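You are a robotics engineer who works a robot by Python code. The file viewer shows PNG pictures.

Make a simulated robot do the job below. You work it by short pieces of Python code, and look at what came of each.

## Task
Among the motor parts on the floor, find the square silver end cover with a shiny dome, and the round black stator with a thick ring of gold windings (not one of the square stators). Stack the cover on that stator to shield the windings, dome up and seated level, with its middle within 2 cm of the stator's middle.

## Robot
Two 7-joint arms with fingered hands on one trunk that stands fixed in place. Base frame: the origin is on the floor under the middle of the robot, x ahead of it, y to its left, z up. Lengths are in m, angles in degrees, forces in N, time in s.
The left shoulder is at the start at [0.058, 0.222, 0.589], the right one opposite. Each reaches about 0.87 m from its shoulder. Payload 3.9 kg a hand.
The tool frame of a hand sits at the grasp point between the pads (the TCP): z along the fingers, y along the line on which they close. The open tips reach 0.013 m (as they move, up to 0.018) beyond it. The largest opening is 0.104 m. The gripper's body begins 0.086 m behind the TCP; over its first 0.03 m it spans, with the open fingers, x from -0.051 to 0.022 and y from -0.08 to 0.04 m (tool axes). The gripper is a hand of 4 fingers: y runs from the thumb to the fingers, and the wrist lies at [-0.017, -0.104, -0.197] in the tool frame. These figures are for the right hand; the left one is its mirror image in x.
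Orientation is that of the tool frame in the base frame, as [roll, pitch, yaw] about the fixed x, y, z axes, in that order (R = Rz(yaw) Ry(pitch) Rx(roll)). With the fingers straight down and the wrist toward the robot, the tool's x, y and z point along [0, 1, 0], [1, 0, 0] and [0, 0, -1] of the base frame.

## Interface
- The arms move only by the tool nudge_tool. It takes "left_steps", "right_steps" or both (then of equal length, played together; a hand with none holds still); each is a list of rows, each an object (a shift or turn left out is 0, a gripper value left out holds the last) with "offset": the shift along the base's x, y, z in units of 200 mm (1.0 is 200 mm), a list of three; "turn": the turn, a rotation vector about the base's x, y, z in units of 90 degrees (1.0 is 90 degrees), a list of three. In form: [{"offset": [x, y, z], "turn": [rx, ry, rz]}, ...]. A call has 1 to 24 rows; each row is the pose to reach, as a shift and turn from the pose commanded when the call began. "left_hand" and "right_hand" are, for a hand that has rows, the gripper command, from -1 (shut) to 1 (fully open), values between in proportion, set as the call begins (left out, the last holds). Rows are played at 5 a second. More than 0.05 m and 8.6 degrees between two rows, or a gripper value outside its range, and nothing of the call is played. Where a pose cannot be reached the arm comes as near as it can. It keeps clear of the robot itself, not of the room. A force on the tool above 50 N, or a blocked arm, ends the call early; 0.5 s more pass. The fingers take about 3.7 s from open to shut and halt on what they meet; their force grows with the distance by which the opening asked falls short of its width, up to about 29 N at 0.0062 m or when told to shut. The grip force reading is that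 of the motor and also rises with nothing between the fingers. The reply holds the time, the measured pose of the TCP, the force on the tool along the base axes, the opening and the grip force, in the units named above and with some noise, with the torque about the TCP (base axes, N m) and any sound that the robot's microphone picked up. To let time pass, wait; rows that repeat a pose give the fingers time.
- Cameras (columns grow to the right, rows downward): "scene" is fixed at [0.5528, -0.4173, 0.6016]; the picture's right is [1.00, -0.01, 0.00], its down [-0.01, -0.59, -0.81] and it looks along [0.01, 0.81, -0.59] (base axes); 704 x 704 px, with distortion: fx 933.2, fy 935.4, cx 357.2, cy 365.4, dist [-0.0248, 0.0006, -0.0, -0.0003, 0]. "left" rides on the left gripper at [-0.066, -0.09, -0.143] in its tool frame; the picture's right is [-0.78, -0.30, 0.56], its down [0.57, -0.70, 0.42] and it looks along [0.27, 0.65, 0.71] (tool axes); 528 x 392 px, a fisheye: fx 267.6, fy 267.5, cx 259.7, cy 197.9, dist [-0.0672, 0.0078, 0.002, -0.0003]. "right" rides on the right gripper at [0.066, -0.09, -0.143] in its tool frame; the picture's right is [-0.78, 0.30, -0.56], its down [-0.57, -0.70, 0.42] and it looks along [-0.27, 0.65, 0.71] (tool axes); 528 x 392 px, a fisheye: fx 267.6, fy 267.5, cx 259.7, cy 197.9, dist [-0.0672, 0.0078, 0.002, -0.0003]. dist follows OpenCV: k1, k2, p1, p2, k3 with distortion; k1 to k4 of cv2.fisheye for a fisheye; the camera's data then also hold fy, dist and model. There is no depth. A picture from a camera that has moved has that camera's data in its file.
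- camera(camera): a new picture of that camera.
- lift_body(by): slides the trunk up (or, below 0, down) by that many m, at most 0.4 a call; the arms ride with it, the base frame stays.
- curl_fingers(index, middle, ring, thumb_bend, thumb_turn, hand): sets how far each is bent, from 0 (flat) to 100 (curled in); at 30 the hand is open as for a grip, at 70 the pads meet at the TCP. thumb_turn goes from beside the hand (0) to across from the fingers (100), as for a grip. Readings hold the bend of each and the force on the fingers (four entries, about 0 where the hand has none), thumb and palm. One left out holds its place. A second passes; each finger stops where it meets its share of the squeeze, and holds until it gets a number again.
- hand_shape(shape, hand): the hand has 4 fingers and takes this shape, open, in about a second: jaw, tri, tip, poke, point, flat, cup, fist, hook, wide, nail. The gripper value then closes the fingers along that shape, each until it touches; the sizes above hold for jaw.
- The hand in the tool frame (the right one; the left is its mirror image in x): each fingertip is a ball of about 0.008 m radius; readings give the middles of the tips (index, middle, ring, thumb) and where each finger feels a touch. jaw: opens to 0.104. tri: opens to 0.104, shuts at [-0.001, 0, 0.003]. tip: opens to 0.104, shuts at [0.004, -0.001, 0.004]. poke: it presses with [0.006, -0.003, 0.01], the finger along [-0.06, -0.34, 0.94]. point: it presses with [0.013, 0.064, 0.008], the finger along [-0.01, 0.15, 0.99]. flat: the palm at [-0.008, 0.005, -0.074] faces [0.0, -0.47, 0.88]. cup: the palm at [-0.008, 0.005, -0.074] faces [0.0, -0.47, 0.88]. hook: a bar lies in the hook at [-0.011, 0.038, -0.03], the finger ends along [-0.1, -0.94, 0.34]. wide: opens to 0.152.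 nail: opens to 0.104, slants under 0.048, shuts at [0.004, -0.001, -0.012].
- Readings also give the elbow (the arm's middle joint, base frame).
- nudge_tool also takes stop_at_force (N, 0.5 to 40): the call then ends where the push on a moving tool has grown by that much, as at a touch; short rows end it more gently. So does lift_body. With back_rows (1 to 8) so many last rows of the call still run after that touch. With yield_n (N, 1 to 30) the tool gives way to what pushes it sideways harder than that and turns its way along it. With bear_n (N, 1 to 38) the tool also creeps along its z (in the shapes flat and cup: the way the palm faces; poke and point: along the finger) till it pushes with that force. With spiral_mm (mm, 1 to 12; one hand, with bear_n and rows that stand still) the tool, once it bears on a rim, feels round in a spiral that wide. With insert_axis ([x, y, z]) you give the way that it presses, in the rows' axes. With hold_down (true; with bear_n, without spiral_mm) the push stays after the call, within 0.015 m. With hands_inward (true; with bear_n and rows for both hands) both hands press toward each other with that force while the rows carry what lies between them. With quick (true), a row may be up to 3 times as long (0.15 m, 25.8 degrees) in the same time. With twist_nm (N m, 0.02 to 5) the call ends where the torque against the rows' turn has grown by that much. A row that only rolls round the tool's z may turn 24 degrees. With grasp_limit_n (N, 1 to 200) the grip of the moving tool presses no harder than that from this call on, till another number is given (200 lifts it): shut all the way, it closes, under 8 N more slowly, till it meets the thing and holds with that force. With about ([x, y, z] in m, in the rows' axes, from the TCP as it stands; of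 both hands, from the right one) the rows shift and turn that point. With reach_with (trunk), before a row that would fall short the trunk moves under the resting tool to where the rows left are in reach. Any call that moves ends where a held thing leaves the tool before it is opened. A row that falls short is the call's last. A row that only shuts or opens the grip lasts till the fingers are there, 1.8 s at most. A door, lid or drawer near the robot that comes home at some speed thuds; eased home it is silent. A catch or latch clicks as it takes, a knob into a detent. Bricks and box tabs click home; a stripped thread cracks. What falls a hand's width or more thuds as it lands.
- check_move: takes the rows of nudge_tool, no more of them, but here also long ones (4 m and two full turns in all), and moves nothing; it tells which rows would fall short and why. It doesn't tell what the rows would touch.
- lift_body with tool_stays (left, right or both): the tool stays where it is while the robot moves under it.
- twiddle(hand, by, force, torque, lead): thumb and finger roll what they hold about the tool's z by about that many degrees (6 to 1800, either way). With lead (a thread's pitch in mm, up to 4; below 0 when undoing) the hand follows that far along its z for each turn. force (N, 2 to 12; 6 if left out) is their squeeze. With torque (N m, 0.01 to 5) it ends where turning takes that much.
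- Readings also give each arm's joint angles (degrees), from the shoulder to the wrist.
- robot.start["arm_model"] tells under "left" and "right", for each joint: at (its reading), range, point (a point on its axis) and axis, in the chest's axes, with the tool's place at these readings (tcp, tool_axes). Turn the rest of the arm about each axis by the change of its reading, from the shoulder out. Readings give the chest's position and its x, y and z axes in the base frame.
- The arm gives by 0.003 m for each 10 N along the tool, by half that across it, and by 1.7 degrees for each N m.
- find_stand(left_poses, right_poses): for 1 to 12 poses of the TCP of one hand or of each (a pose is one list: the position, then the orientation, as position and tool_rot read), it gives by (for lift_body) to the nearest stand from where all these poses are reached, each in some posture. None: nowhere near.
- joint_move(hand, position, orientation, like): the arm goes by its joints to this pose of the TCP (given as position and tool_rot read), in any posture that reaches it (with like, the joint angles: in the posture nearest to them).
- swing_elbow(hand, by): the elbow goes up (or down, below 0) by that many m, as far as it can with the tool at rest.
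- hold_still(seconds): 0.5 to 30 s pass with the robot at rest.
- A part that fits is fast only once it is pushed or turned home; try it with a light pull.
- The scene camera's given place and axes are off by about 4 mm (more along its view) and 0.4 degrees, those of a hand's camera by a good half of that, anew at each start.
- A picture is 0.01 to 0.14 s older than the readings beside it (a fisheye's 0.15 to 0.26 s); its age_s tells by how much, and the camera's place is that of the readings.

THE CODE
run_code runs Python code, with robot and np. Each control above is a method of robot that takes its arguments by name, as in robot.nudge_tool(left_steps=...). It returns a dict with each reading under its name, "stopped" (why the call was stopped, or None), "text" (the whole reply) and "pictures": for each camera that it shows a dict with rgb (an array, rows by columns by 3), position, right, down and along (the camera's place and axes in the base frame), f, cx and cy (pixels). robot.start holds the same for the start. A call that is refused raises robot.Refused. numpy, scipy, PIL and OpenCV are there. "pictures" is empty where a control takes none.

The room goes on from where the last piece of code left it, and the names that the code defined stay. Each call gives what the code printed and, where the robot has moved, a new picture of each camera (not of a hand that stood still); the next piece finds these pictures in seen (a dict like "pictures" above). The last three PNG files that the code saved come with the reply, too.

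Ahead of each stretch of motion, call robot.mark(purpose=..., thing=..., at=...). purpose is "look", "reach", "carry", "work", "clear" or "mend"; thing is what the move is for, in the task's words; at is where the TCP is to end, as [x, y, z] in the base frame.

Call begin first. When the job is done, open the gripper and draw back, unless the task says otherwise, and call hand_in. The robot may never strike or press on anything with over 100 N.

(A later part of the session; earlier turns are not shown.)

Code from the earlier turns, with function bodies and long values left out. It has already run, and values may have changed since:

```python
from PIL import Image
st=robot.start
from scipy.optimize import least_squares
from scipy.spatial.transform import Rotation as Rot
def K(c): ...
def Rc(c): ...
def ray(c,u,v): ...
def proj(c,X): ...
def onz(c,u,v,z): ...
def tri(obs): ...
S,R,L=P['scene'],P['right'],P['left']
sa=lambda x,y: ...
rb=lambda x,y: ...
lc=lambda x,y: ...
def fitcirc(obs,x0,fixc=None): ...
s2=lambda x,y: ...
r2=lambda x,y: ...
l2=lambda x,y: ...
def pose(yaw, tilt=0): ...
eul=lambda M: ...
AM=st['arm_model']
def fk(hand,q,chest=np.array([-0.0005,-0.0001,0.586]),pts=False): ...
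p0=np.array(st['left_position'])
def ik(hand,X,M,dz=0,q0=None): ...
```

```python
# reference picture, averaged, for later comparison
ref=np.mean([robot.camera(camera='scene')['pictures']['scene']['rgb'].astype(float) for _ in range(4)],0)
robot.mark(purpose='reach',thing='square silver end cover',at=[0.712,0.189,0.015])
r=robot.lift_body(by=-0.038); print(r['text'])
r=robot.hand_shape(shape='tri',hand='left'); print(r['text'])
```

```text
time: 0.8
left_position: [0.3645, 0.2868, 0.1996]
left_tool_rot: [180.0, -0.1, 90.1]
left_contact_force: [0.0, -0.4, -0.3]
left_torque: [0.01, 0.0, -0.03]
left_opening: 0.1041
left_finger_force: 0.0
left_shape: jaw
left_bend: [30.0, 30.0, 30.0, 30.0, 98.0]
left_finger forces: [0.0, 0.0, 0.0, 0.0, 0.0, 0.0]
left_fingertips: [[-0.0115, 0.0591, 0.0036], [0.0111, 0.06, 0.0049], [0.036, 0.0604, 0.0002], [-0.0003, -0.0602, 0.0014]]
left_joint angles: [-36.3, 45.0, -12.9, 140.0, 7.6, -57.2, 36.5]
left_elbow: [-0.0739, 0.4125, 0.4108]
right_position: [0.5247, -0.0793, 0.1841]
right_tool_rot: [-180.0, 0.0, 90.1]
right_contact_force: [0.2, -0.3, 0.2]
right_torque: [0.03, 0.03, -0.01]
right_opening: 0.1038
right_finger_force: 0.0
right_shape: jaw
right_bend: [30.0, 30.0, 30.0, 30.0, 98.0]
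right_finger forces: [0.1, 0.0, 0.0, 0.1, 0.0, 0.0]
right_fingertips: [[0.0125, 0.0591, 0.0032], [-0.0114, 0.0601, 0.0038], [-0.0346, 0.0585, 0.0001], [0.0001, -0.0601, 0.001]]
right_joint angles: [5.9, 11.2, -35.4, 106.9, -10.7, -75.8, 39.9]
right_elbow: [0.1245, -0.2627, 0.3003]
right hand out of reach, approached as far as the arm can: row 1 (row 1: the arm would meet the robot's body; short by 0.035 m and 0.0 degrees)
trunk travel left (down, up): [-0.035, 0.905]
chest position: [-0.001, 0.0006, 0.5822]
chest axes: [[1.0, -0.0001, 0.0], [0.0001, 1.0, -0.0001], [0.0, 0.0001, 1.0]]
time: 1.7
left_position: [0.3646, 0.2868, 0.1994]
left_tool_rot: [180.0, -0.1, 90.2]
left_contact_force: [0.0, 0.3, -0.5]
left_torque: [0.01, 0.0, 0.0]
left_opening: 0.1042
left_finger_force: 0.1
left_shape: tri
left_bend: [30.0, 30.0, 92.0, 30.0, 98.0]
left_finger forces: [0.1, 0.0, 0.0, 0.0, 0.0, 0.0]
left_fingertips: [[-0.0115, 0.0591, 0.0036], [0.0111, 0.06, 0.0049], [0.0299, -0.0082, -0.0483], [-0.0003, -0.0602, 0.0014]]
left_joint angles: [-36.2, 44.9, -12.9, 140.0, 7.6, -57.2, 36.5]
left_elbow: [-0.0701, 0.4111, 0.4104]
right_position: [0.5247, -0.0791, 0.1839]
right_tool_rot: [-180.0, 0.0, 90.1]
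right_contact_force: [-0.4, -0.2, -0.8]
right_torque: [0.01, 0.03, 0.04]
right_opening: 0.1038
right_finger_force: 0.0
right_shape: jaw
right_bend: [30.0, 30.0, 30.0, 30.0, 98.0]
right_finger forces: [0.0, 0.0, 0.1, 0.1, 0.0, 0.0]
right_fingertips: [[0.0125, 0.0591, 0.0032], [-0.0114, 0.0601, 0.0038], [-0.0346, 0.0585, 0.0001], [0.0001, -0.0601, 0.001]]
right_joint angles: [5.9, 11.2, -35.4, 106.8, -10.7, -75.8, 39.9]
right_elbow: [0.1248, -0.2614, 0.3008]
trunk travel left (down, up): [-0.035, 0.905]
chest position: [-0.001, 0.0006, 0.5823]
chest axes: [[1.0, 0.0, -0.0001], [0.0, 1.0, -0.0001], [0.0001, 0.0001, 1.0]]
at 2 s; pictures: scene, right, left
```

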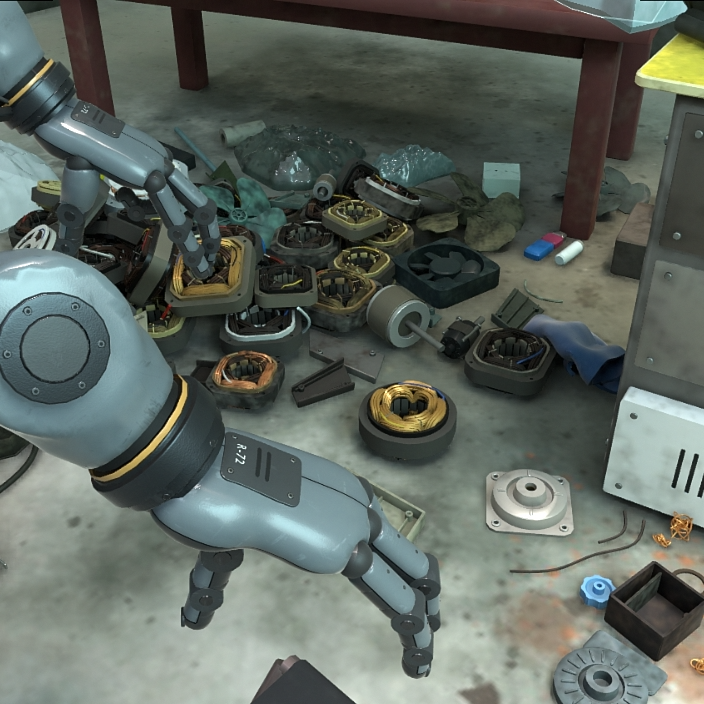

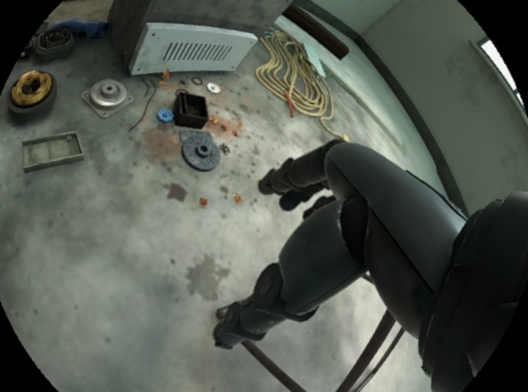

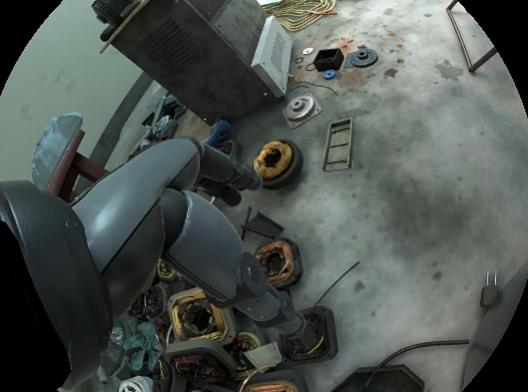

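```python
robot.mark(purpose='reach',thing='square silver end cover',at=[0.712,0.189,0.015])
r=robot.swing_elbow(hand='right',by=0.05); print(r['stopped'],r['right_elbow'],r['right_position'])
if r['right_elbow'][2]>0.33:
    r=robot.lift_body(by=-0.035)
print(r['text'])
```

```text
None [0.1884, -0.3554, 0.3493] [0.5245, -0.0789, 0.1842]
time: 3.9
left_position: [0.3635, 0.2856, 0.1641]
left_tool_rot: [180.0, -0.1, 90.1]
left_contact_force: [0.2, 0.3, -0.3]
left_torque: [0.01, -0.02, 0.02]
left_opening: 0.1041
left_finger_force: 0.0
left_shape: tri
left_bend: [30.0, 30.0, 95.0, 30.0, 98.0]
left_finger forces: [0.1, 0.0, 0.0, 0.0, 0.0, 0.0]
left_fingertips: [[-0.0115, 0.0591, 0.0036], [0.0111, 0.06, 0.0049], [0.0301, -0.0061, -0.054], [-0.0003, -0.0602, 0.0014]]
left_joint angles: [-36.2, 44.9, -12.8, 140.1, 7.7, -57.3, 36.3]
left_elbow: [-0.0731, 0.4124, 0.371]
right_position: [0.5231, -0.0789, 0.1495]
right_tool_rot: [-180.0, 0.0, 90.1]
right_contact_force: [0.7, 0.1, 0.4]
right_torque: [0.02, -0.02, 0.0]
right_opening: 0.1038
right_finger_force: 0.1
right_shape: jaw
right_bend: [30.0, 30.0, 30.0, 30.0, 98.0]
right_finger forces: [0.0, 0.0, 0.0, 0.0, 0.0, 0.0]
right_fingertips: [[0.0125, 0.0591, 0.0032], [-0.0114, 0.0601, 0.0038], [-0.0347, 0.0602, 0.0003], [0.0001, -0.0601, 0.001]]
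right_joint angles: [19.5, 33.3, -51.9, 110.5, 3.0, -75.5, 63.0]
right_elbow: [0.1876, -0.3581, 0.3145]
trunk travel left (down, up): [0.0, 0.94]
chest position: [-0.0001, -0.0011, 0.5479]
chest axes: [[1.0, 0.0, -0.0001], [0.0, 1.0, -0.0001], [0.0001, 0.0001, 1.0]]
at 4 s; pictures: scene, right, left
```

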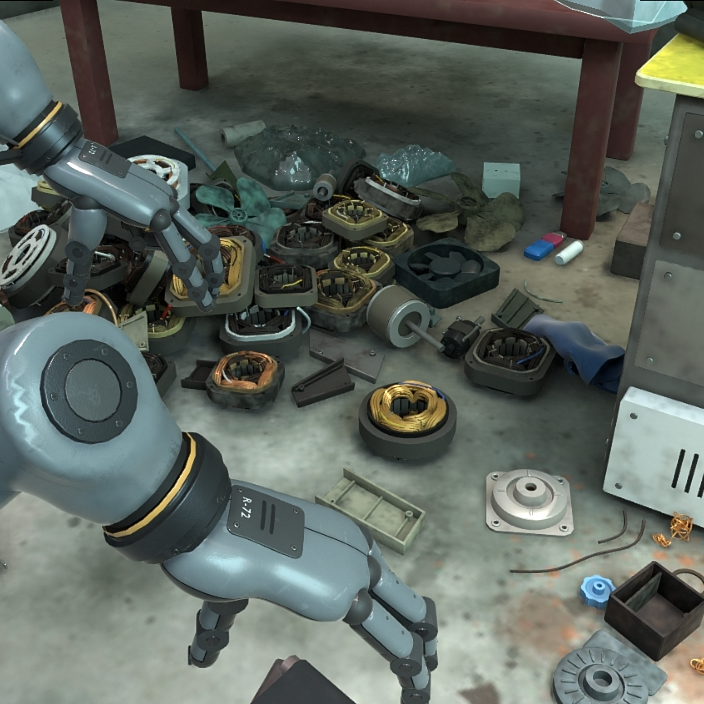

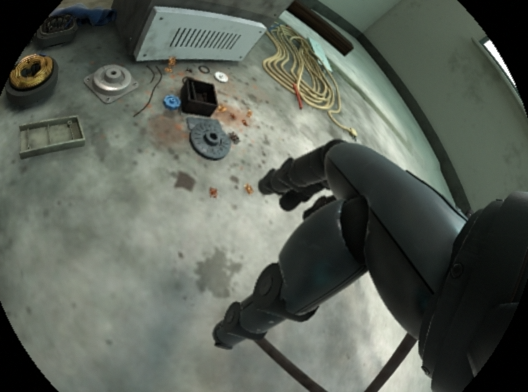

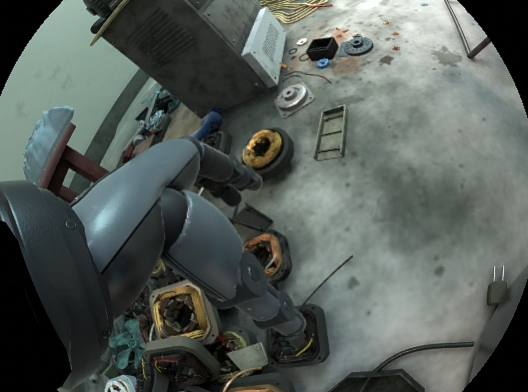

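```python
from scipy.interpolate import CubicSpline
from scipy.special import comb
def cur(r,h='left'): return np.array(r[h+'_position']),Rot.from_euler('xyz',r[h+'_tool_rot'],degrees=True).as_matrix()
def bez(ctrl,n,ease=True):
    ctrl=np.array(ctrl,float); k=len(ctrl)-1; t=np.linspace(0,1,400)
    B=sum(comb(k,i)*(t**i*(1-t)**(k-i))[:,None]*ctrl[i] for i in range(k+1))
    s=np.r_[0,np.cumsum(np.linalg.norm(np.diff(B,axis=0),axis=1))]; s/=s[-1]
    u=np.arange(1,n+1)/n
    if ease: u=0.25*u+0.75*(3*u**2-2*u**3)
    return np.c_[[np.interp(u,s,B[:,j]) for j in range(3)]].T,u
def rows(p0,M0,pts,u,M1):
    rv=Rot.from_matrix(M1@M0.T).as_rotvec(degrees=True)
    return [{'offset':((p-p0)/0.2).tolist(),'turn':(rv*w/90).tolist()} for p,w in zip(pts,u)]
def gpose(yaw,tilt,lean):
    return pose(yaw,tilt)@Rot.from_euler('y',lean,degrees=True).as_matrix()
p0,M0=cur(r)
for yaw in (-15,-20,-23,-27):
    Mg=gpose(yaw,2,3)
    pts,u=bez([p0,[0.55,0.23,0.16],[0.69,0.19,0.13],[0.705,0.189,0.065]],14)
    rw=rows(p0,M0,list(pts)+[np.array([0.712,0.189,0.04]),np.array([0.712,0.189,0.018]),np.array([0.712,0.189,0.010])],list(u)+[1,1,1],Mg)
    print(yaw,robot.check_move(left_steps=rw)['text'])
```

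```text
-15 every row is in reach
left fingertips at the last pose, as now bent (base frame): [[0.766, 0.164, 0.008], [0.773, 0.186, 0.008], [0.711, 0.219, 0.065], [0.654, 0.206, 0.007]]
-20 every row is in reach
left fingertips at the last pose, as now bent (base frame): [[0.763, 0.159, 0.008], [0.772, 0.181, 0.008], [0.713, 0.219, 0.065], [0.656, 0.211, 0.007]]
-23 every row is in reach
left fingertips at the last pose, as now bent (base frame): [[0.762, 0.157, 0.008], [0.772, 0.177, 0.008], [0.715, 0.219, 0.065], [0.657, 0.214, 0.007]]
-27 every row is in reach
left fingertips at the last pose, as now bent (base frame): [[0.759, 0.153, 0.008], [0.771, 0.173, 0.008], [0.716, 0.219, 0.065], [0.659, 0.218, 0.007]]
at 4 s; pictures: scene
```

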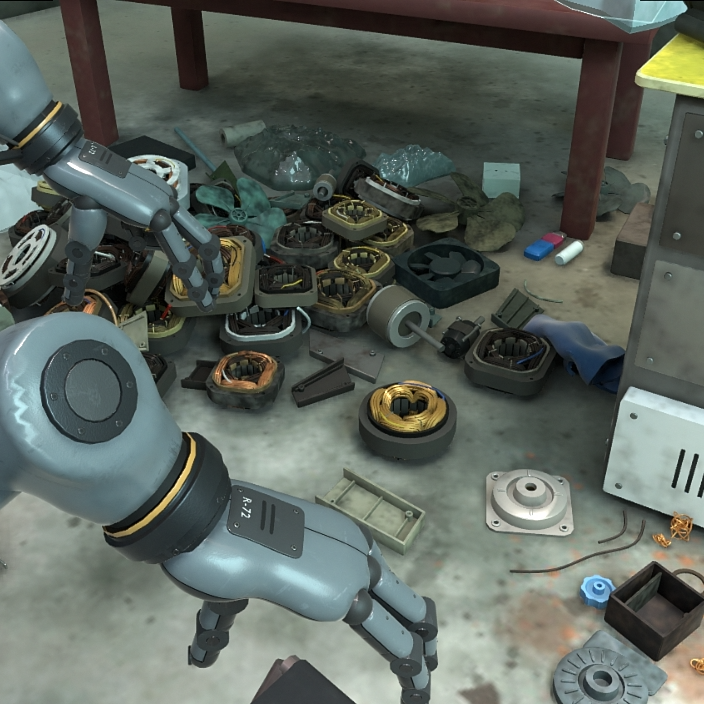

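```python
Mg=gpose(-23,2,3)
pre=np.array([0.703,0.188,0.058])
pts,u=bez([p0,[0.55,0.225,0.16],[0.68,0.185,0.13],pre],14)
robot.mark(purpose='reach',thing='square silver end cover',at=pre.tolist())
r=robot.nudge_tool(left_steps=rows(p0,M0,pts,np.minimum(1,u*1.15),Mg),left_hand=0.62)
print(r['text'])
```

```text
time: 7.2
left_position: [0.703, 0.1886, 0.0569]
left_tool_rot: [178.1, -3.0, 67.0]
left_contact_force: [-0.3, -0.4, -0.6]
left_torque: [-0.01, 0.0, -0.03]
left_opening: 0.0848
left_finger_force: 0.1
left_shape: tri
left_bend: [37.0, 38.0, 95.0, 38.0, 98.0]
left_finger forces: [0.0, 0.1, 0.0, 0.0, 0.0, 0.0]
left_fingertips: [[-0.0115, 0.0493, 0.0041], [0.0113, 0.0501, 0.0034], [0.0301, -0.0061, -0.054], [-0.0002, -0.0512, 0.0033]]
left_joint angles: [36.2, 24.0, -38.9, 56.8, 36.7, -37.7, 4.0]
left_elbow: [0.271, 0.3027, 0.3456]
right_position: [0.5229, -0.0787, 0.1492]
right_tool_rot: [-180.0, 0.0, 90.1]
right_contact_force: [0.2, 0.5, 0.3]
right_torque: [-0.01, -0.01, 0.0]
right_opening: 0.1038
right_finger_force: 0.0
right_shape: jaw
right_bend: [30.0, 30.0, 30.0, 30.0, 98.0]
right_finger forces: [0.0, 0.0, 0.0, 0.1, 0.0, 0.1]
right_fingertips: [[0.0125, 0.0591, 0.0032], [-0.0114, 0.0601, 0.0038], [-0.0347, 0.0602, 0.0003], [0.0001, -0.0601, 0.001]]
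right_joint angles: [19.5, 33.3, -52.0, 110.4, 3.0, -75.4, 63.0]
right_elbow: [0.1876, -0.3581, 0.3145]
left joints allow a turn about the tool's z of: [30.0, -80.0]
trunk travel left (down, up): [0.0, 0.94]
chest position: [-0.0001, -0.0011, 0.5479]
chest axes: [[1.0, 0.0, -0.0002], [0.0, 1.0, 0.0], [0.0002, 0.0, 1.0]]
at 7 s; pictures: scene, left
```

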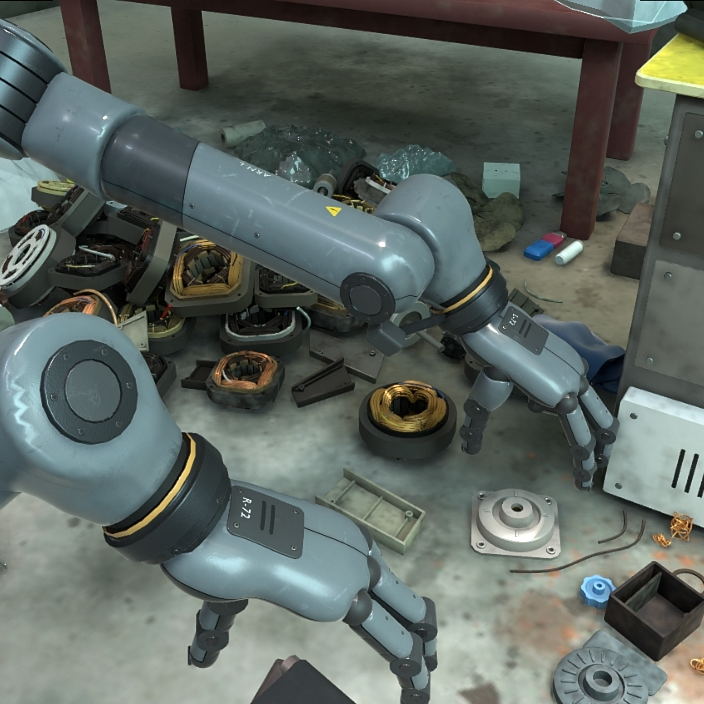

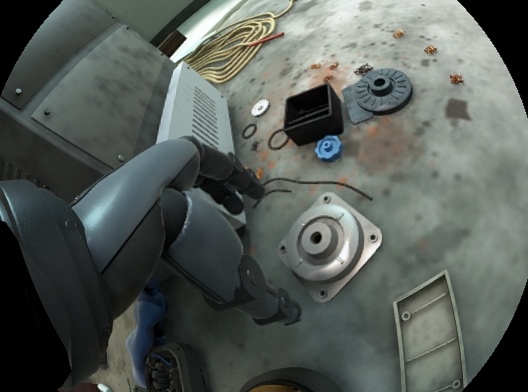

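```python
def grab(cam,n=3):
    ps=[robot.camera(camera=cam)['pictures'][cam] for _ in range(n)]
    c=dict(ps[-1]); c['rgb']=np.mean([p['rgb'].astype(float) for p in ps],0).round().astype(np.uint8)
    for k in ('position','right','down','along'): c[k]=np.mean([p[k] for p in ps],0)
    return c
old=seen['scene']['rgb'].astype(float)
S1,L1,R1=grab('scene'),grab('left'),grab('right')
print('change since last picture',np.abs(S1['rgb'][480:570,460:570]-old[480:570,460:570]).mean(),'stator vs start',np.abs(S1['rgb'][380:465,355:458]-ref[380:465,355:458]).mean())
Image.fromarray(S1['rgb']).crop((340,360,640,580)).resize((1500,1100),Image.LANCZOS).save('a.png')
Image.fromarray(L1['rgb']).crop((240,170,400,330)).resize((1280,1280),Image.LANCZOS).save('b.png')
Image.fromarray(R1['rgb']).crop((0,30,160,160)).resize((1280,1040),Image.LANCZOS).save('c.png')
```

```text
change since last picture 0.7216161616161616 stator vs start 19.49166190748144
at 7 s; pictures: a.png, b.png, c.png
```

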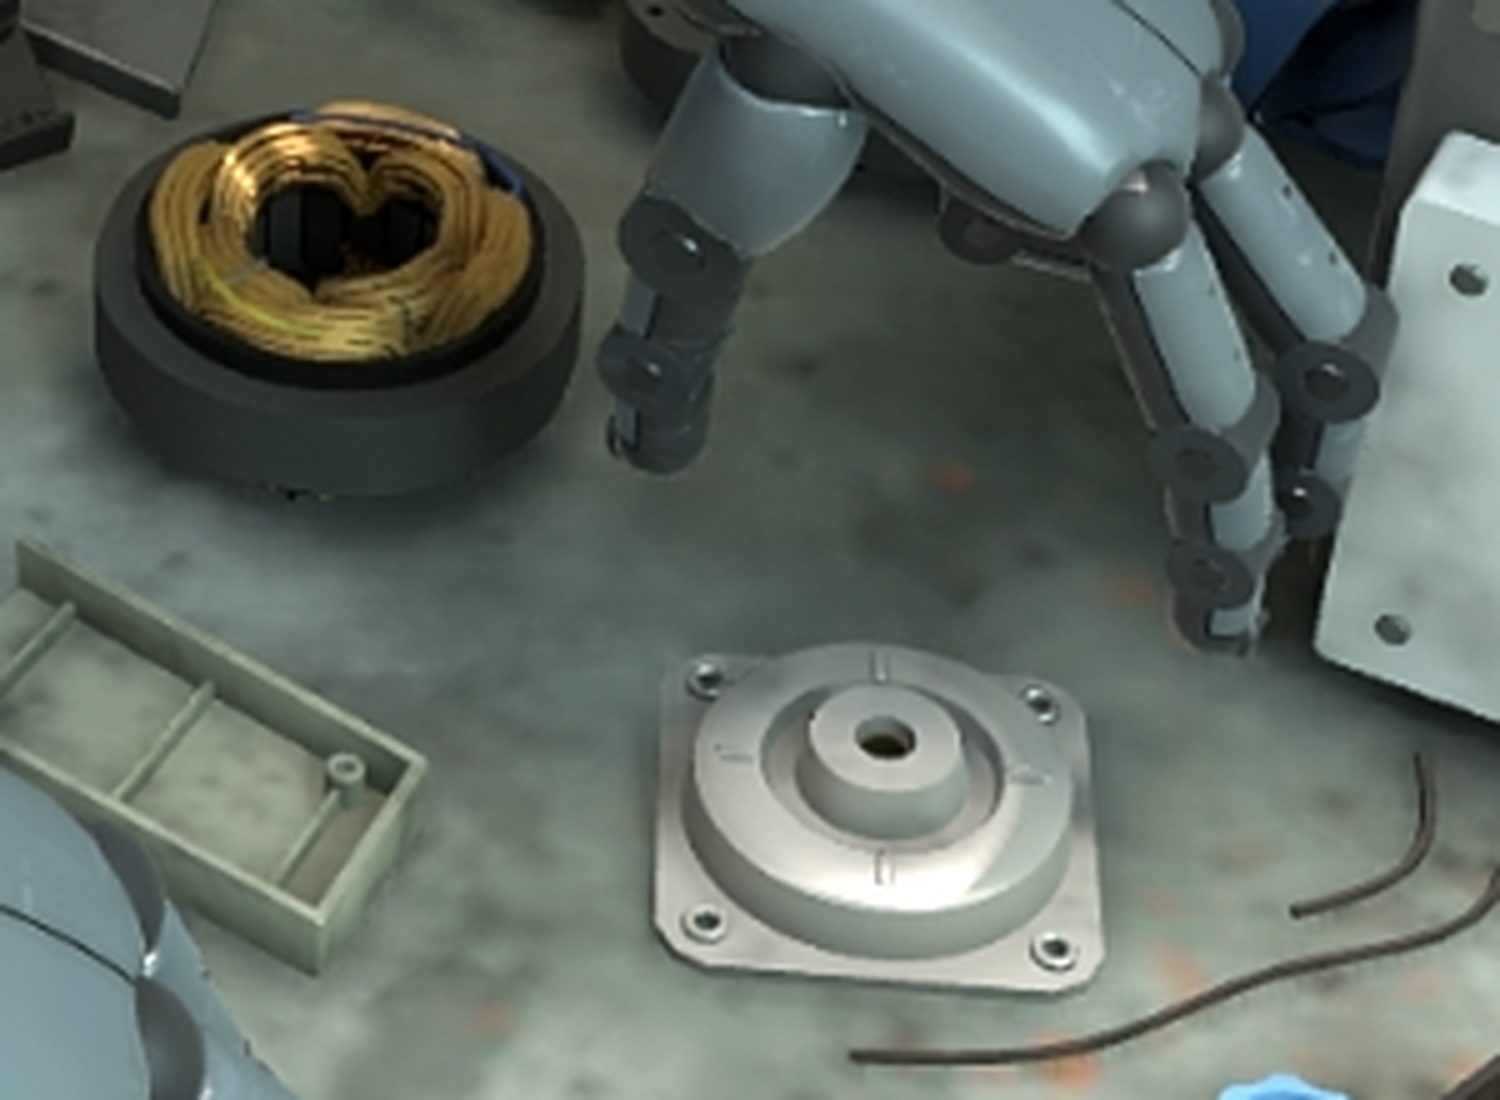

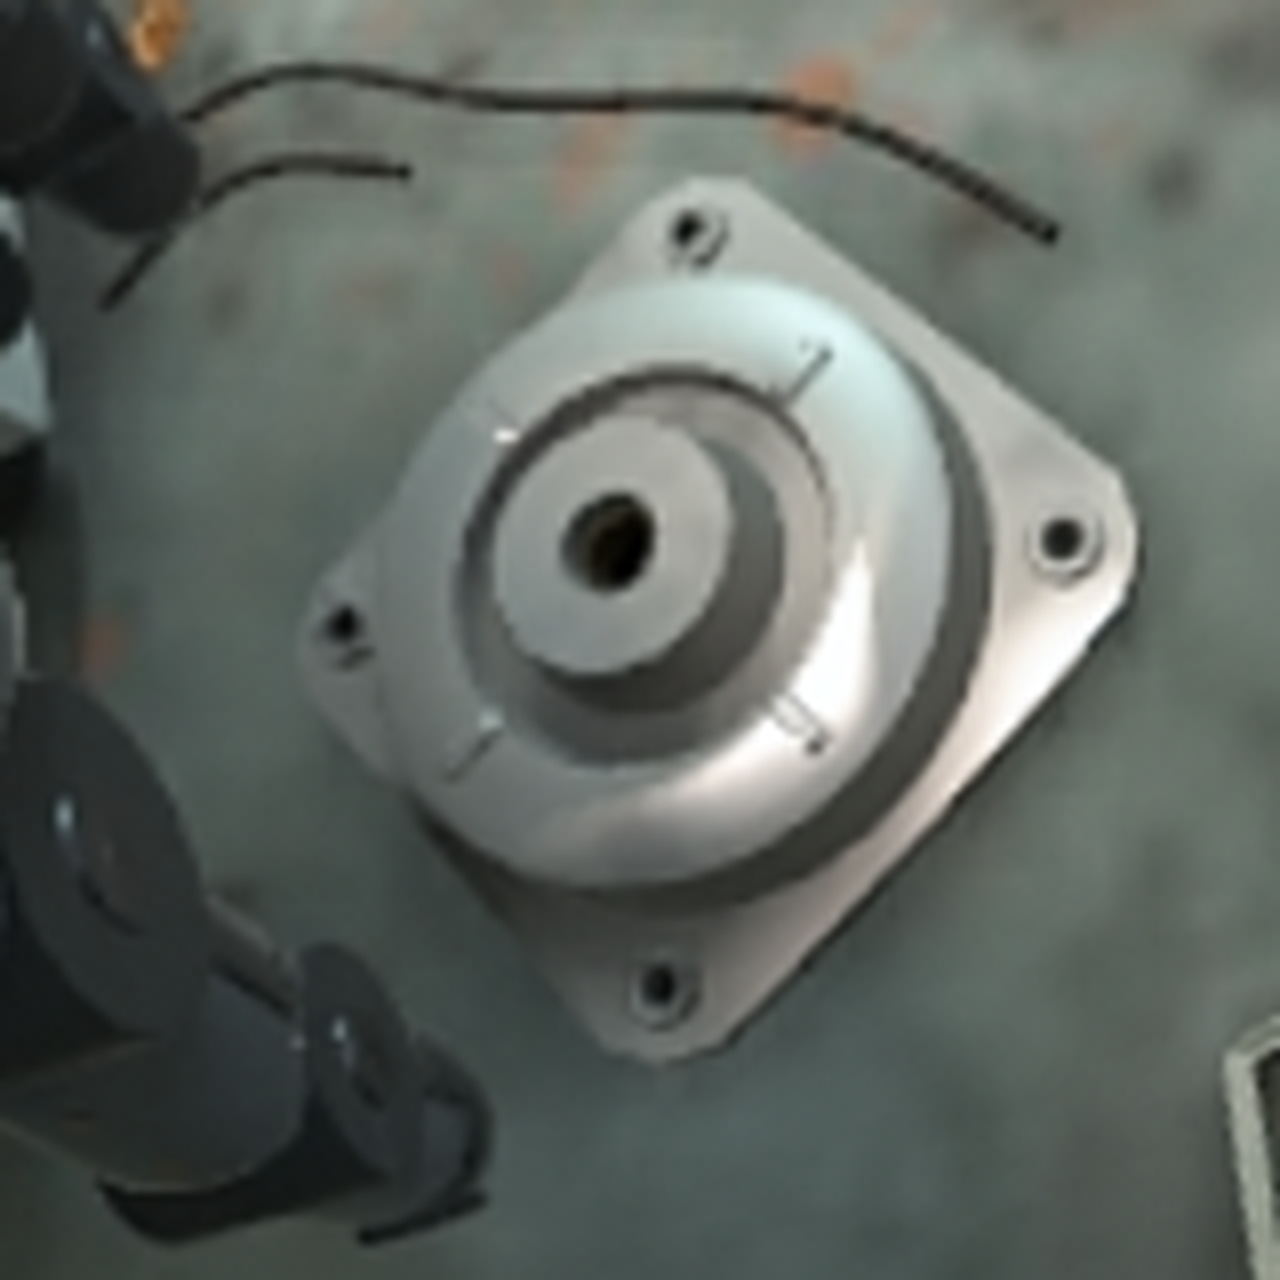

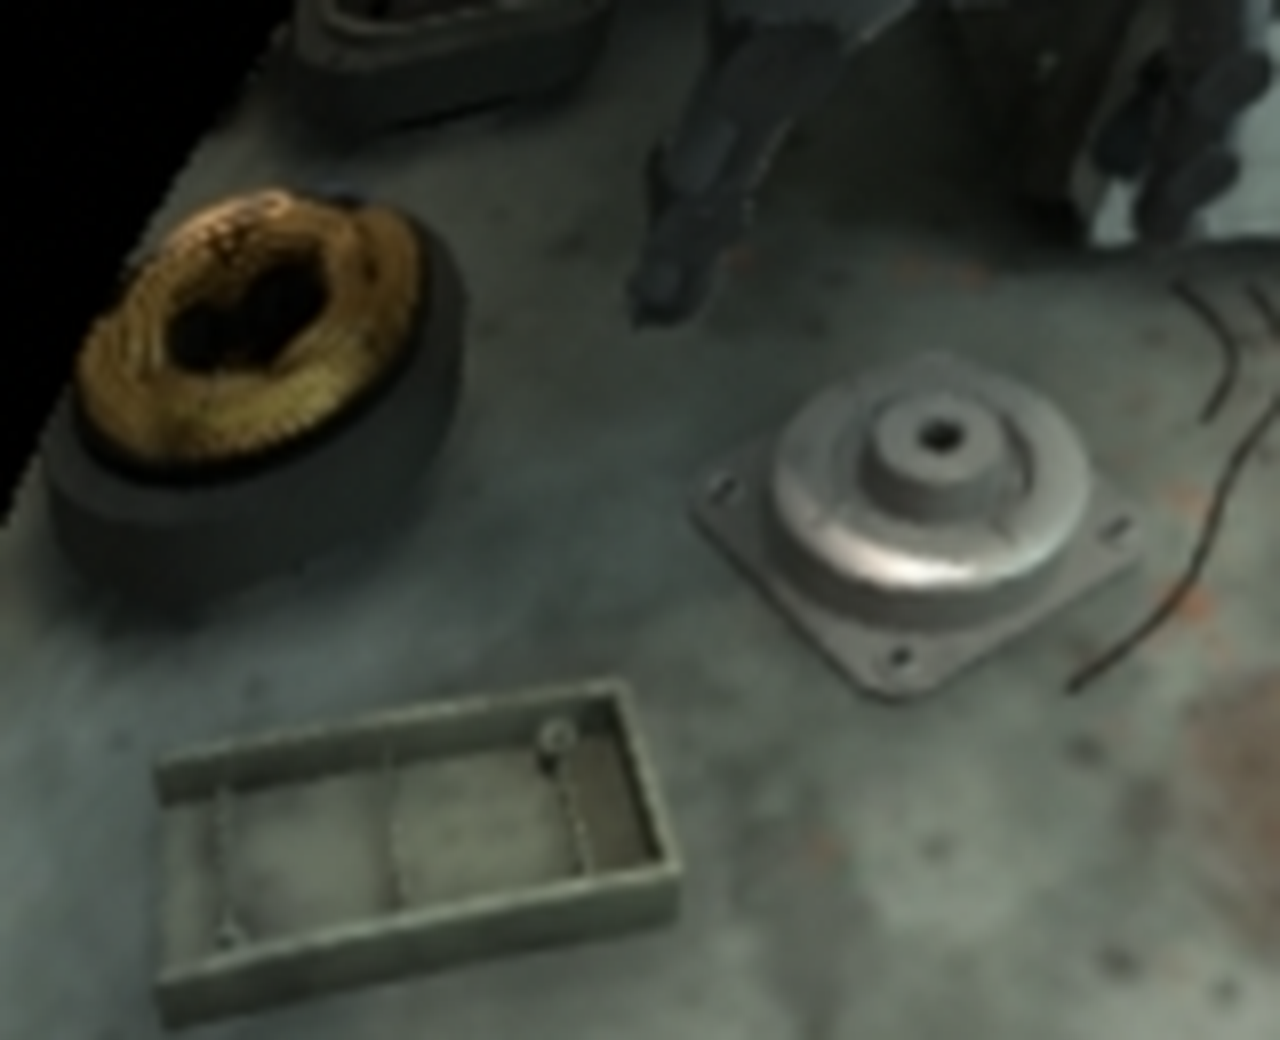

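```python
s3=lambda x,y:(S1,340+x/5-.5,360+y/5-.5)
l3=lambda x,y:(L1,240+x/8-.5,170+y/8-.5)
r3=lambda x,y:(R1,x/8-.5,30+y/8-.5)
print('hub',tri([s3(884,737),l3(608,543),r3(940,436)]))
Hs=[]
for o in ([s3(706,920),l3(1060,538),r3(899,657)],[s3(1055,946),l3(692,232),r3(1116,527)],[s3(707,678),l3(660,987),r3(725,489)],[s3(1038,702),l3(340,626)]):
    X,e=tri(o);Hs.append(X);print(X,e,onz(*o[0],0.0045),onz(*o[1],0.0045))
print(np.mean(Hs,0))
ccl=np.mean([onz(*l3(*p),0.0045) for p in [(1060,538),(692,232),(660,987),(340,626)]],0)[:2]; print('left only',ccl)
print('shoulder',fitcirc([l3(*p) for p in [(950,520),(910,700),(770,845),(600,886),(470,855),(900,360),(720,277)]],[0.02,0.03],ccl))
print('base',fitcirc([l3(*p) for p in [(993,560),(950,725),(820,862),(650,912),(520,890),(965,430)]],[0.02,0.03],ccl))
print('hub',fitcirc([l3(*p) for p in [(733,520),(495,570),(590,675),(640,413),(700,625)]],[0.02,0.01],ccl))
p,M=cur(r)
tips=p+np.array(r['left_fingertips'])@M.T; print(tips)
print((proj(S1,tips)+.5-[340,360])*5,(proj(L1,tips)+.5-[240,170])*8,(proj(R1,tips)+.5-[0,30])*8)
```

```text
hub (array([0.6957, 0.1622, 0.0241]), [array([-0.3,  1.2]), array([0.7, 1.1]), array([ 0.5, -1. ])])
[0.6637 0.1369 0.0058] [array([0.3, 1.2]), array([1.6, 1.6]), array([ 0.6, -1.3])] [0.6639 0.1394 0.0045] [0.6661 0.1364 0.0045]
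[0.7217 0.1298 0.0059] [array([-0.7,  1.6]), array([0.5, 0.9]), array([ 0.6, -1.2])] [0.723  0.1328 0.0045] [0.7237 0.129  0.0045]
[0.6699 0.1944 0.0066] [array([-0.3,  1.7]), array([1. , 2.1]), array([ 0.9, -1.4])] [0.6708 0.1986 0.0045] [0.6727 0.1941 0.0045]
[0.7287 0.1868 0.0092] [array([-0.2,  0.3]), array([-0.3, -0.1])] [0.7303 0.1918 0.0045] [0.732  0.1874 0.0045]
[0.696  0.162  0.0068]
left only [0.6986 0.1617]
shoulder (array([0.0121, 0.0325]), np.float64(0.0012070012515609518))
base (array([0.0053, 0.0344]), np.float64(0.0005330782050608704))
hub (array([0.0205, 0.0132]), np.float64(0.0003221206310176465))
[[0.744  0.1588 0.0538]
 [0.7536 0.1795 0.0558]
 [0.7064 0.2168 0.1122]
 [0.656  0.2086 0.0519]]
[[1187.7234  628.817 ]
 [1220.9816  537.4499]
 [ 950.4619  147.8204]
 [ 638.6019  446.1831]] [[ 162.29    187.2824]
 [ -17.4542  307.8016]
 [-507.3618  698.361 ]
 [ 430.4616 1180.7661]] [[1156.7736  222.2167]
 [1119.346   152.7414]
 [ 914.1371  -90.1796]
 [ 668.0827  294.8403]]
at 7 s; pictures: none, as the robot has not moved
```

```python
names={id(S):0,id(S1):0,id(R):1,id(R1):1,id(L):2,id(L1):2}
def corr(c,d):
    A=Rc(c); A2=Rot.from_rotvec(d[3:]).as_matrix()@A
    o=dict(c); o['position']=c['position']+A.T@d[:3]; o['right'],o['down'],o['along']=A2; return o
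OB=[[sa(953,683),rb(872,318),lc(540,197)],[sa(779,862),rb(836,523),lc(712,245)],[sa(1121,887),rb(1037,398),lc(633,129)],[sa(777,630),rb(682,368),lc(511,370)],
 [sa(1316,703),rb(1045,212),lc(452,128),r3(1092,246)],
 [sa(1295,962),rb(1157,383),lc(634,69),l3(410,172),r3(1206,420)],[s3(850,1056),l3(1056,238),r3(1069,691),rb(1027,660),lc(862,123)],
 [s3(884,737),l3(608,543),r3(940,436)],
 [s3(706,920),l3(1060,538),r3(899,657)],[s3(1055,946),l3(692,232),r3(1116,527)],[s3(707,678),l3(660,987),r3(725,489)],[s3(1038,702),l3(340,626)],
 [s2(318,420),l2(585,17)],[s2(185,1203),r2(408,185),l2(1083,388)],
 [s3(657,430),l3(400,1140),r3(668,288)],[s3(1212,607),l3(125,155),r3(1165,207)]]
X0=np.array([tri(o)[0] for o in OB])
def res(x):
    D=x[:18].reshape(3,6); X=x[18:].reshape(-1,3); e=[]
    for k,(o,Xi) in enumerate(zip(OB,X)):
        for c,u_,v_ in o: e+=list((proj(corr(c,D[names[id(c)]]),Xi)[0]-[u_,v_])/(0.5 if k<14 else 1.3))
    for i,s in enumerate((1,.55,.55)): e+=list(D[i,:3]/(0.003*s))+list(D[i,3:]/(np.radians(0.3)*s))
    e+=list((X[14]-tips[3])/0.001)+list((X[15]-tips[0])/0.001)+[(X[5,2]-.001)/.0007,(X[6,2]-.001)/.0007]
    zs=X[[1,2,3,8,9,10,11],2]; e+=list((zs-zs.mean())/.0003)
    return e
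s=least_squares(res,np.r_[np.zeros(18),X0.ravel()],x_scale=0.001)
D=s.x[:18].reshape(3,6); X=s.x[18:].reshape(-1,3); print(s.cost,D,X,X[8:12].mean(0),sep='\n')
C=lambda o:(corr(o[0],D[names[id(o[0])]]),o[1],o[2])
cc=X[8:12].mean(0)[:2]
print('shoulder',fitcirc([C(l3(*p)) for p in [(950,520),(910,700),(770,845),(600,886),(470,855),(900,360),(720,277)]]+[C(s3(*p)) for p in [(695,765),(880,910),(750,868),(1010,880),(1072,785)]],[0.02,0.03],cc))
print('base',fitcirc([C(l3(*p)) for p in [(993,560),(950,725),(820,862),(650,912),(520,890),(965,430)]]+[C(s3(*p)) for p in [(684,810),(880,957),(750,918),(1010,925)]],[0.02,0.03],cc))
print('stator top',fitcirc([C(sa(*p)) for p in [(95,330),(585,320),(340,470),(180,432),(500,428),(130,235),(550,235)]]+[C(rb(*p)) for p in [(62,440),(175,516),(330,462),(440,320),(448,250)]]+[C(lc(*p)) for p in [(555,630),(520,735),(420,815),(300,843),(520,520)]],[0.607,0.285,0.03,0.045]))
print('bore',tri([C(sa(345,283)),C(rb(250,305)),C(lc(345,630))]))
```

```text
14.891273475019744
[[-0.0005  0.0002  0.0007  0.0029  0.0016 -0.003 ]
 [-0.0007 -0.0002  0.001   0.0004  0.0005 -0.0002]
 [ 0.0021  0.0015 -0.004  -0.0001  0.0002  0.0016]]
[[0.7098 0.1871 0.0226]
 [0.6769 0.161  0.0046]
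 [0.7358 0.1539 0.0047]
 [0.684  0.2203 0.0046]
 [0.7772 0.1916 0.012 ]
 [0.7637 0.1393 0.0009]
 [0.6826 0.1089 0.0006]
 [0.6938 0.1617 0.0223]
 [0.6615 0.1361 0.0046]
 [0.7198 0.1289 0.0046]
 [0.6681 0.1941 0.0047]
 [0.7274 0.1874 0.0047]
 [0.7826 0.2263 0.3306]
 [0.7773 0.1923 0.1148]
 [0.6564 0.2084 0.0519]
 [0.7452 0.1586 0.0549]]
[0.6942 0.1616 0.0047]
shoulder (array([0.0131, 0.0326]), np.float64(0.0012821721177128445))
base (array([0.0035, 0.034 ]), np.float64(0.001230261975450897))
stator top (array([0.605 , 0.2855, 0.0292, 0.0471]), np.float64(0.0028699769256147964))
bore (array([0.6058, 0.2841, 0.038 ]), [array([-0.3, -1.1]), array([0.6, 0.2]), array([0.2, 0.3])])
at 7 s; pictures: none, as the robot has not moved
```

```python
p0,M0=cur(r)
Mg=gpose(-7,0.3,0)
g=np.array([0.6942,0.1616,0.0156])
pts,u=bez([p0,[0.695,0.163,0.05],[0.6942,0.1616,0.04],g],7)
rw=rows(p0,M0,pts,np.minimum(1,u*1.4),Mg)
print(robot.check_move(left_steps=rw)['text'])
robot.mark(purpose='reach',thing='square silver end cover',at=g.tolist())
r=robot.nudge_tool(left_steps=rw,stop_at_force=6)
def show(r): print('stopped',r['stopped']); print('\n'.join(l for l in r['text'].split('\n') if not l.startswith(('right_','chest'))))
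show(r)
S2,L2=grab('scene'),grab('left')
Image.fromarray(S2['rgb']).crop((430,420,630,580)).resize((1200,960),Image.LANCZOS).save('a.png')
Image.fromarray(L2['rgb']).crop((180,150,380,350)).resize((1200,1200),Image.LANCZOS).save('b.png')
```

```text
every row is in reach
left fingertips at the last pose, as now bent (base frame): [[0.743, 0.146, 0.013], [0.745, 0.168, 0.013], [0.691, 0.193, 0.07], [0.644, 0.169, 0.013]]
stopped None
time: 9.9
left_position: [0.6944, 0.1623, 0.0169]
left_tool_rot: [179.5, -0.1, 83.1]
left_contact_force: [-1.2, -0.9, -0.2]
left_torque: [-0.01, 0.01, 0.0]
left_opening: 0.0848
left_finger_force: 0.1
left_shape: tri
left_bend: [37.0, 38.0, 95.0, 38.0, 98.0]
left_finger forces: [0.1, 0.0, 0.1, 0.0, 0.0, 0.0]
left_fingertips: [[-0.0115, 0.0493, 0.0041], [0.0113, 0.0501, 0.0034], [0.0301, -0.0061, -0.054], [-0.0002, -0.0512, 0.0033]]
left_joint angles: [35.7, 13.8, -36.5, 46.0, 16.1, -35.7, 28.8]
left_elbow: [0.2682, 0.2545, 0.3318]
left joints allow a turn about the tool's z of: [30.0, -50.0]
trunk travel left (down, up): [0.0, 0.94]
at 10 s; pictures: scene, left, a.png, b.png
```

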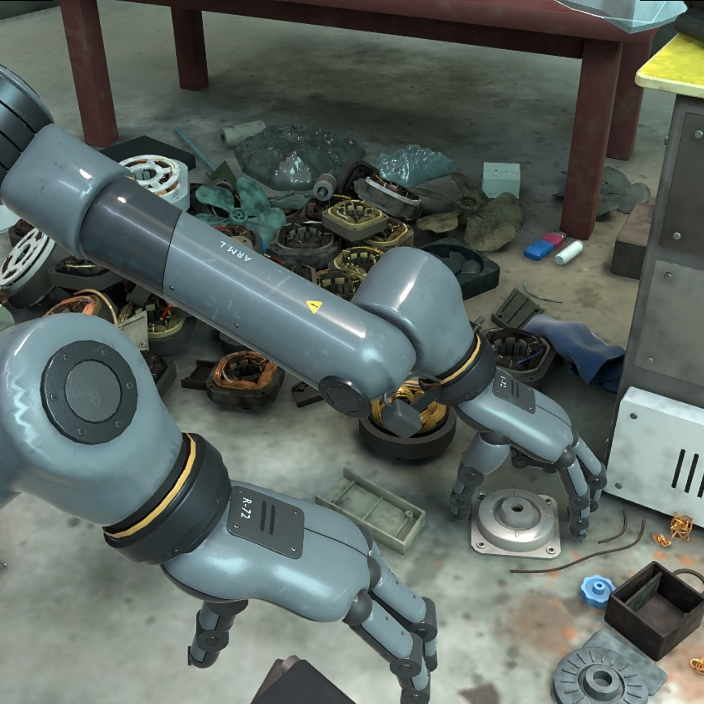

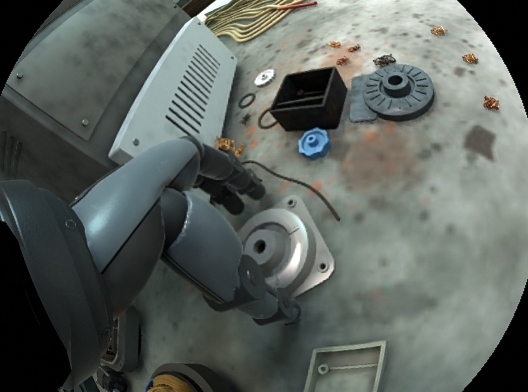

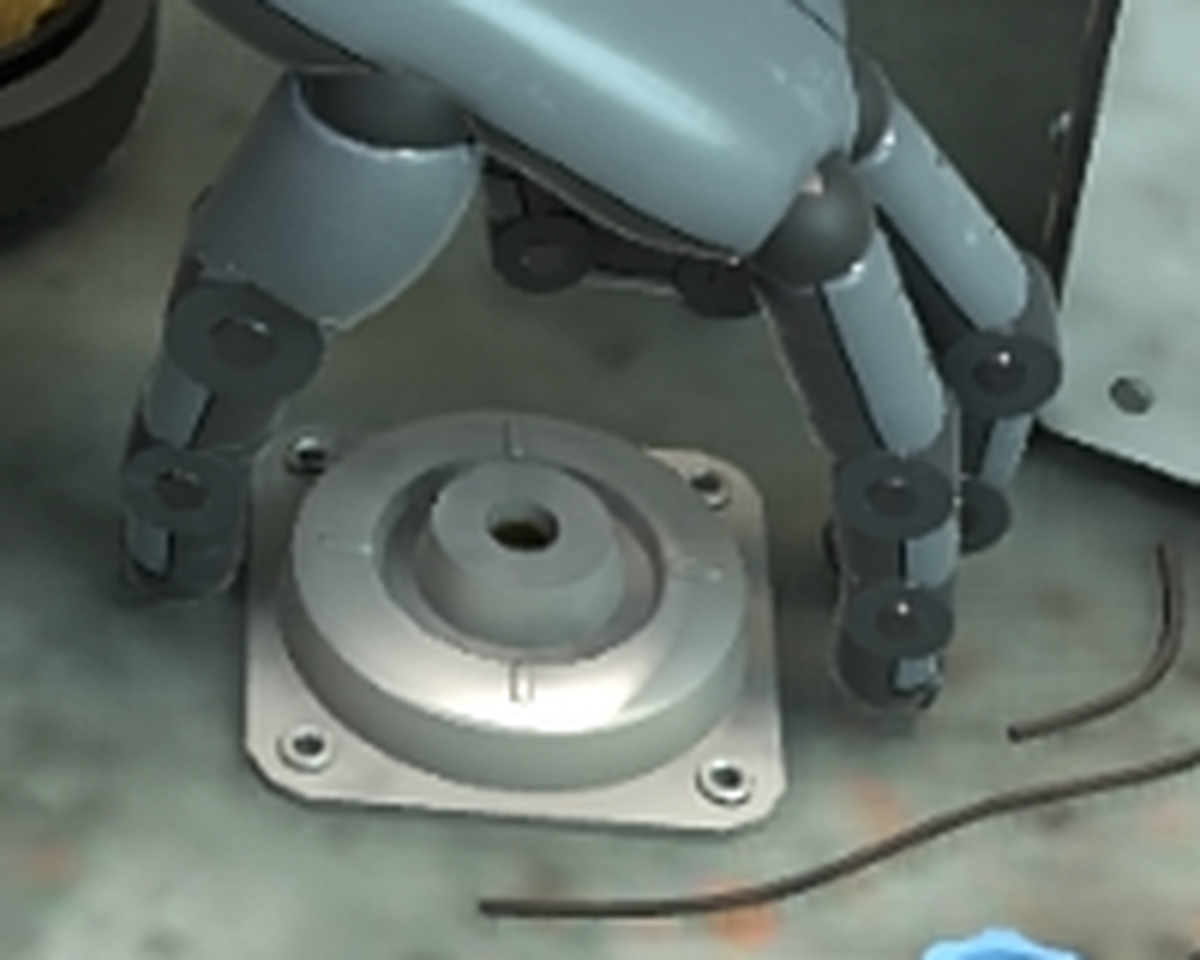

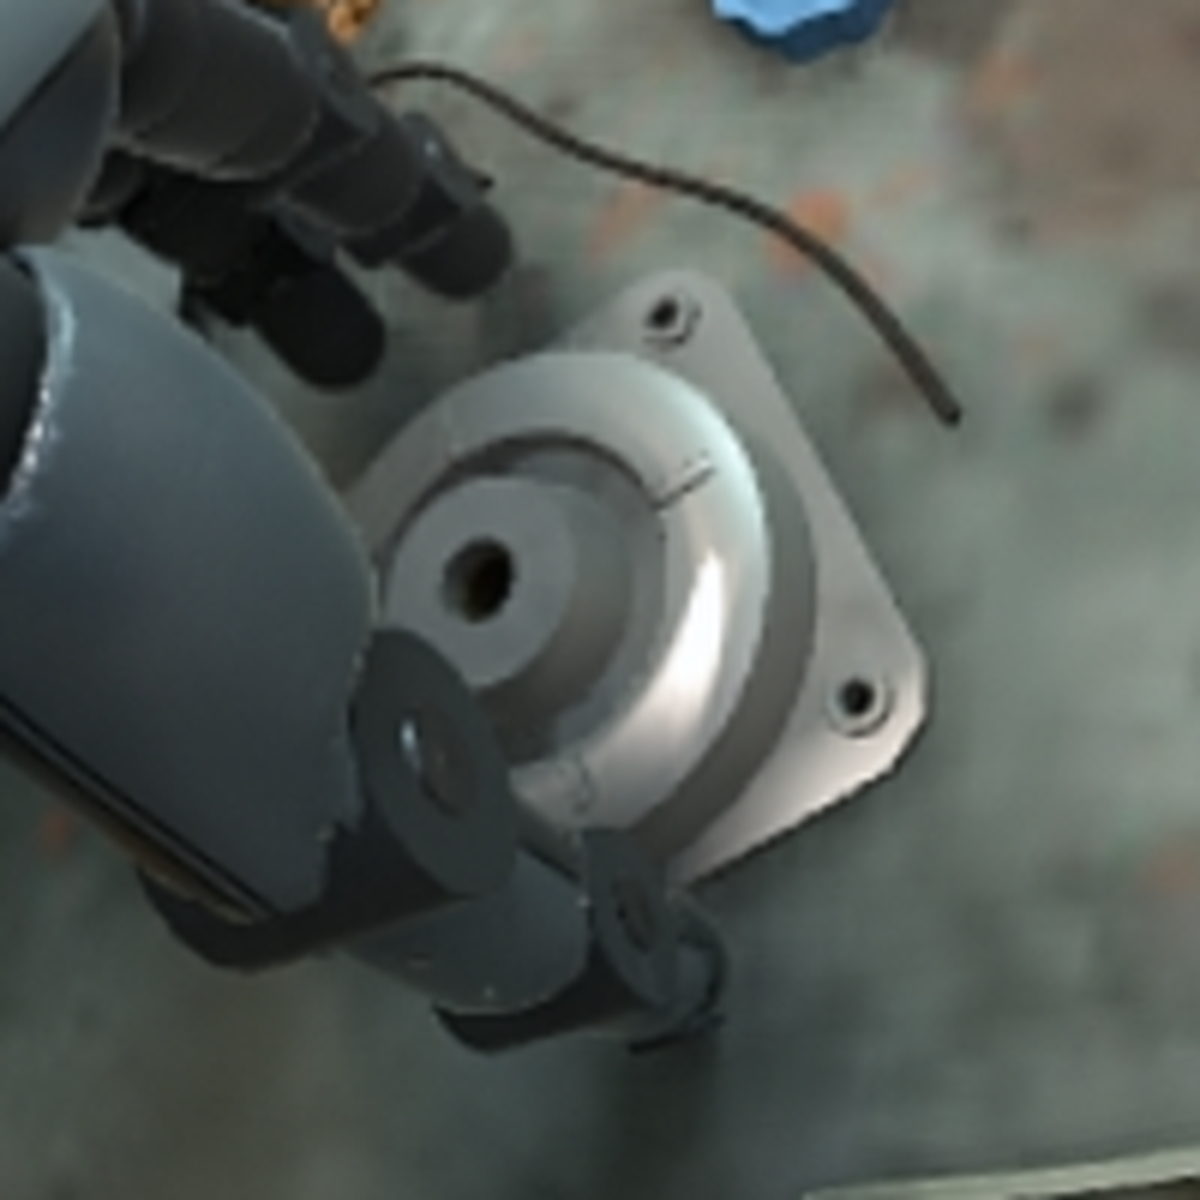

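```python
robot.mark(purpose='reach',thing='square silver end cover',at=[0.694,0.1618,0.0149])
d=(np.array([-0.0004,-0.0005,-0.002])/0.2).tolist()
r=robot.nudge_tool(left_steps=[{'offset':d}]*6,left_hand=-1,grasp_limit_n=12)
show(r)
S2,L2=grab('scene'),grab('left')
Image.fromarray(S2['rgb']).crop((430,420,630,580)).resize((1200,960),Image.LANCZOS).save('a.png')
Image.fromarray(L2['rgb']).crop((180,150,380,350)).resize((1200,1200),Image.LANCZOS).save('b.png')
```

```text
stopped None
time: 11.6
left_position: [0.6954, 0.1611, 0.0142]
left_tool_rot: [179.5, -0.1, 83.1]
left_contact_force: [0.9, -0.1, 0.5]
left_mean force: [0.04, -0.29, 0.2]
left_torque: [0.01, -0.01, 0.0]
left_opening: 0.0637
left_finger_force: 8.2
left_shape: tri
left_bend: [48.0, 46.0, 95.0, 44.0, 99.0]
left_finger forces: [0.9, 0.1, 0.0, 0.0, 0.7, 0.0]
left_fingertips: [[-0.01, 0.0353, 0.0043], [0.0109, 0.0379, 0.0041], [0.0301, -0.0061, -0.054], [-0.0002, -0.0415, 0.0035]]
left_touch: [[-0.009, 0.031, 0.0057], -, -, [0.0013, -0.0353, 0.004]]
left_joint angles: [35.8, 13.5, -36.5, 45.3, 16.0, -35.2, 28.9]
left_elbow: [0.2701, 0.2518, 0.3342]
left joints allow a turn about the tool's z of: [30.0, -50.0]
trunk travel left (down, up): [0.0, 0.94]
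at 12 s; pictures: scene, left, a.png, b.png
```

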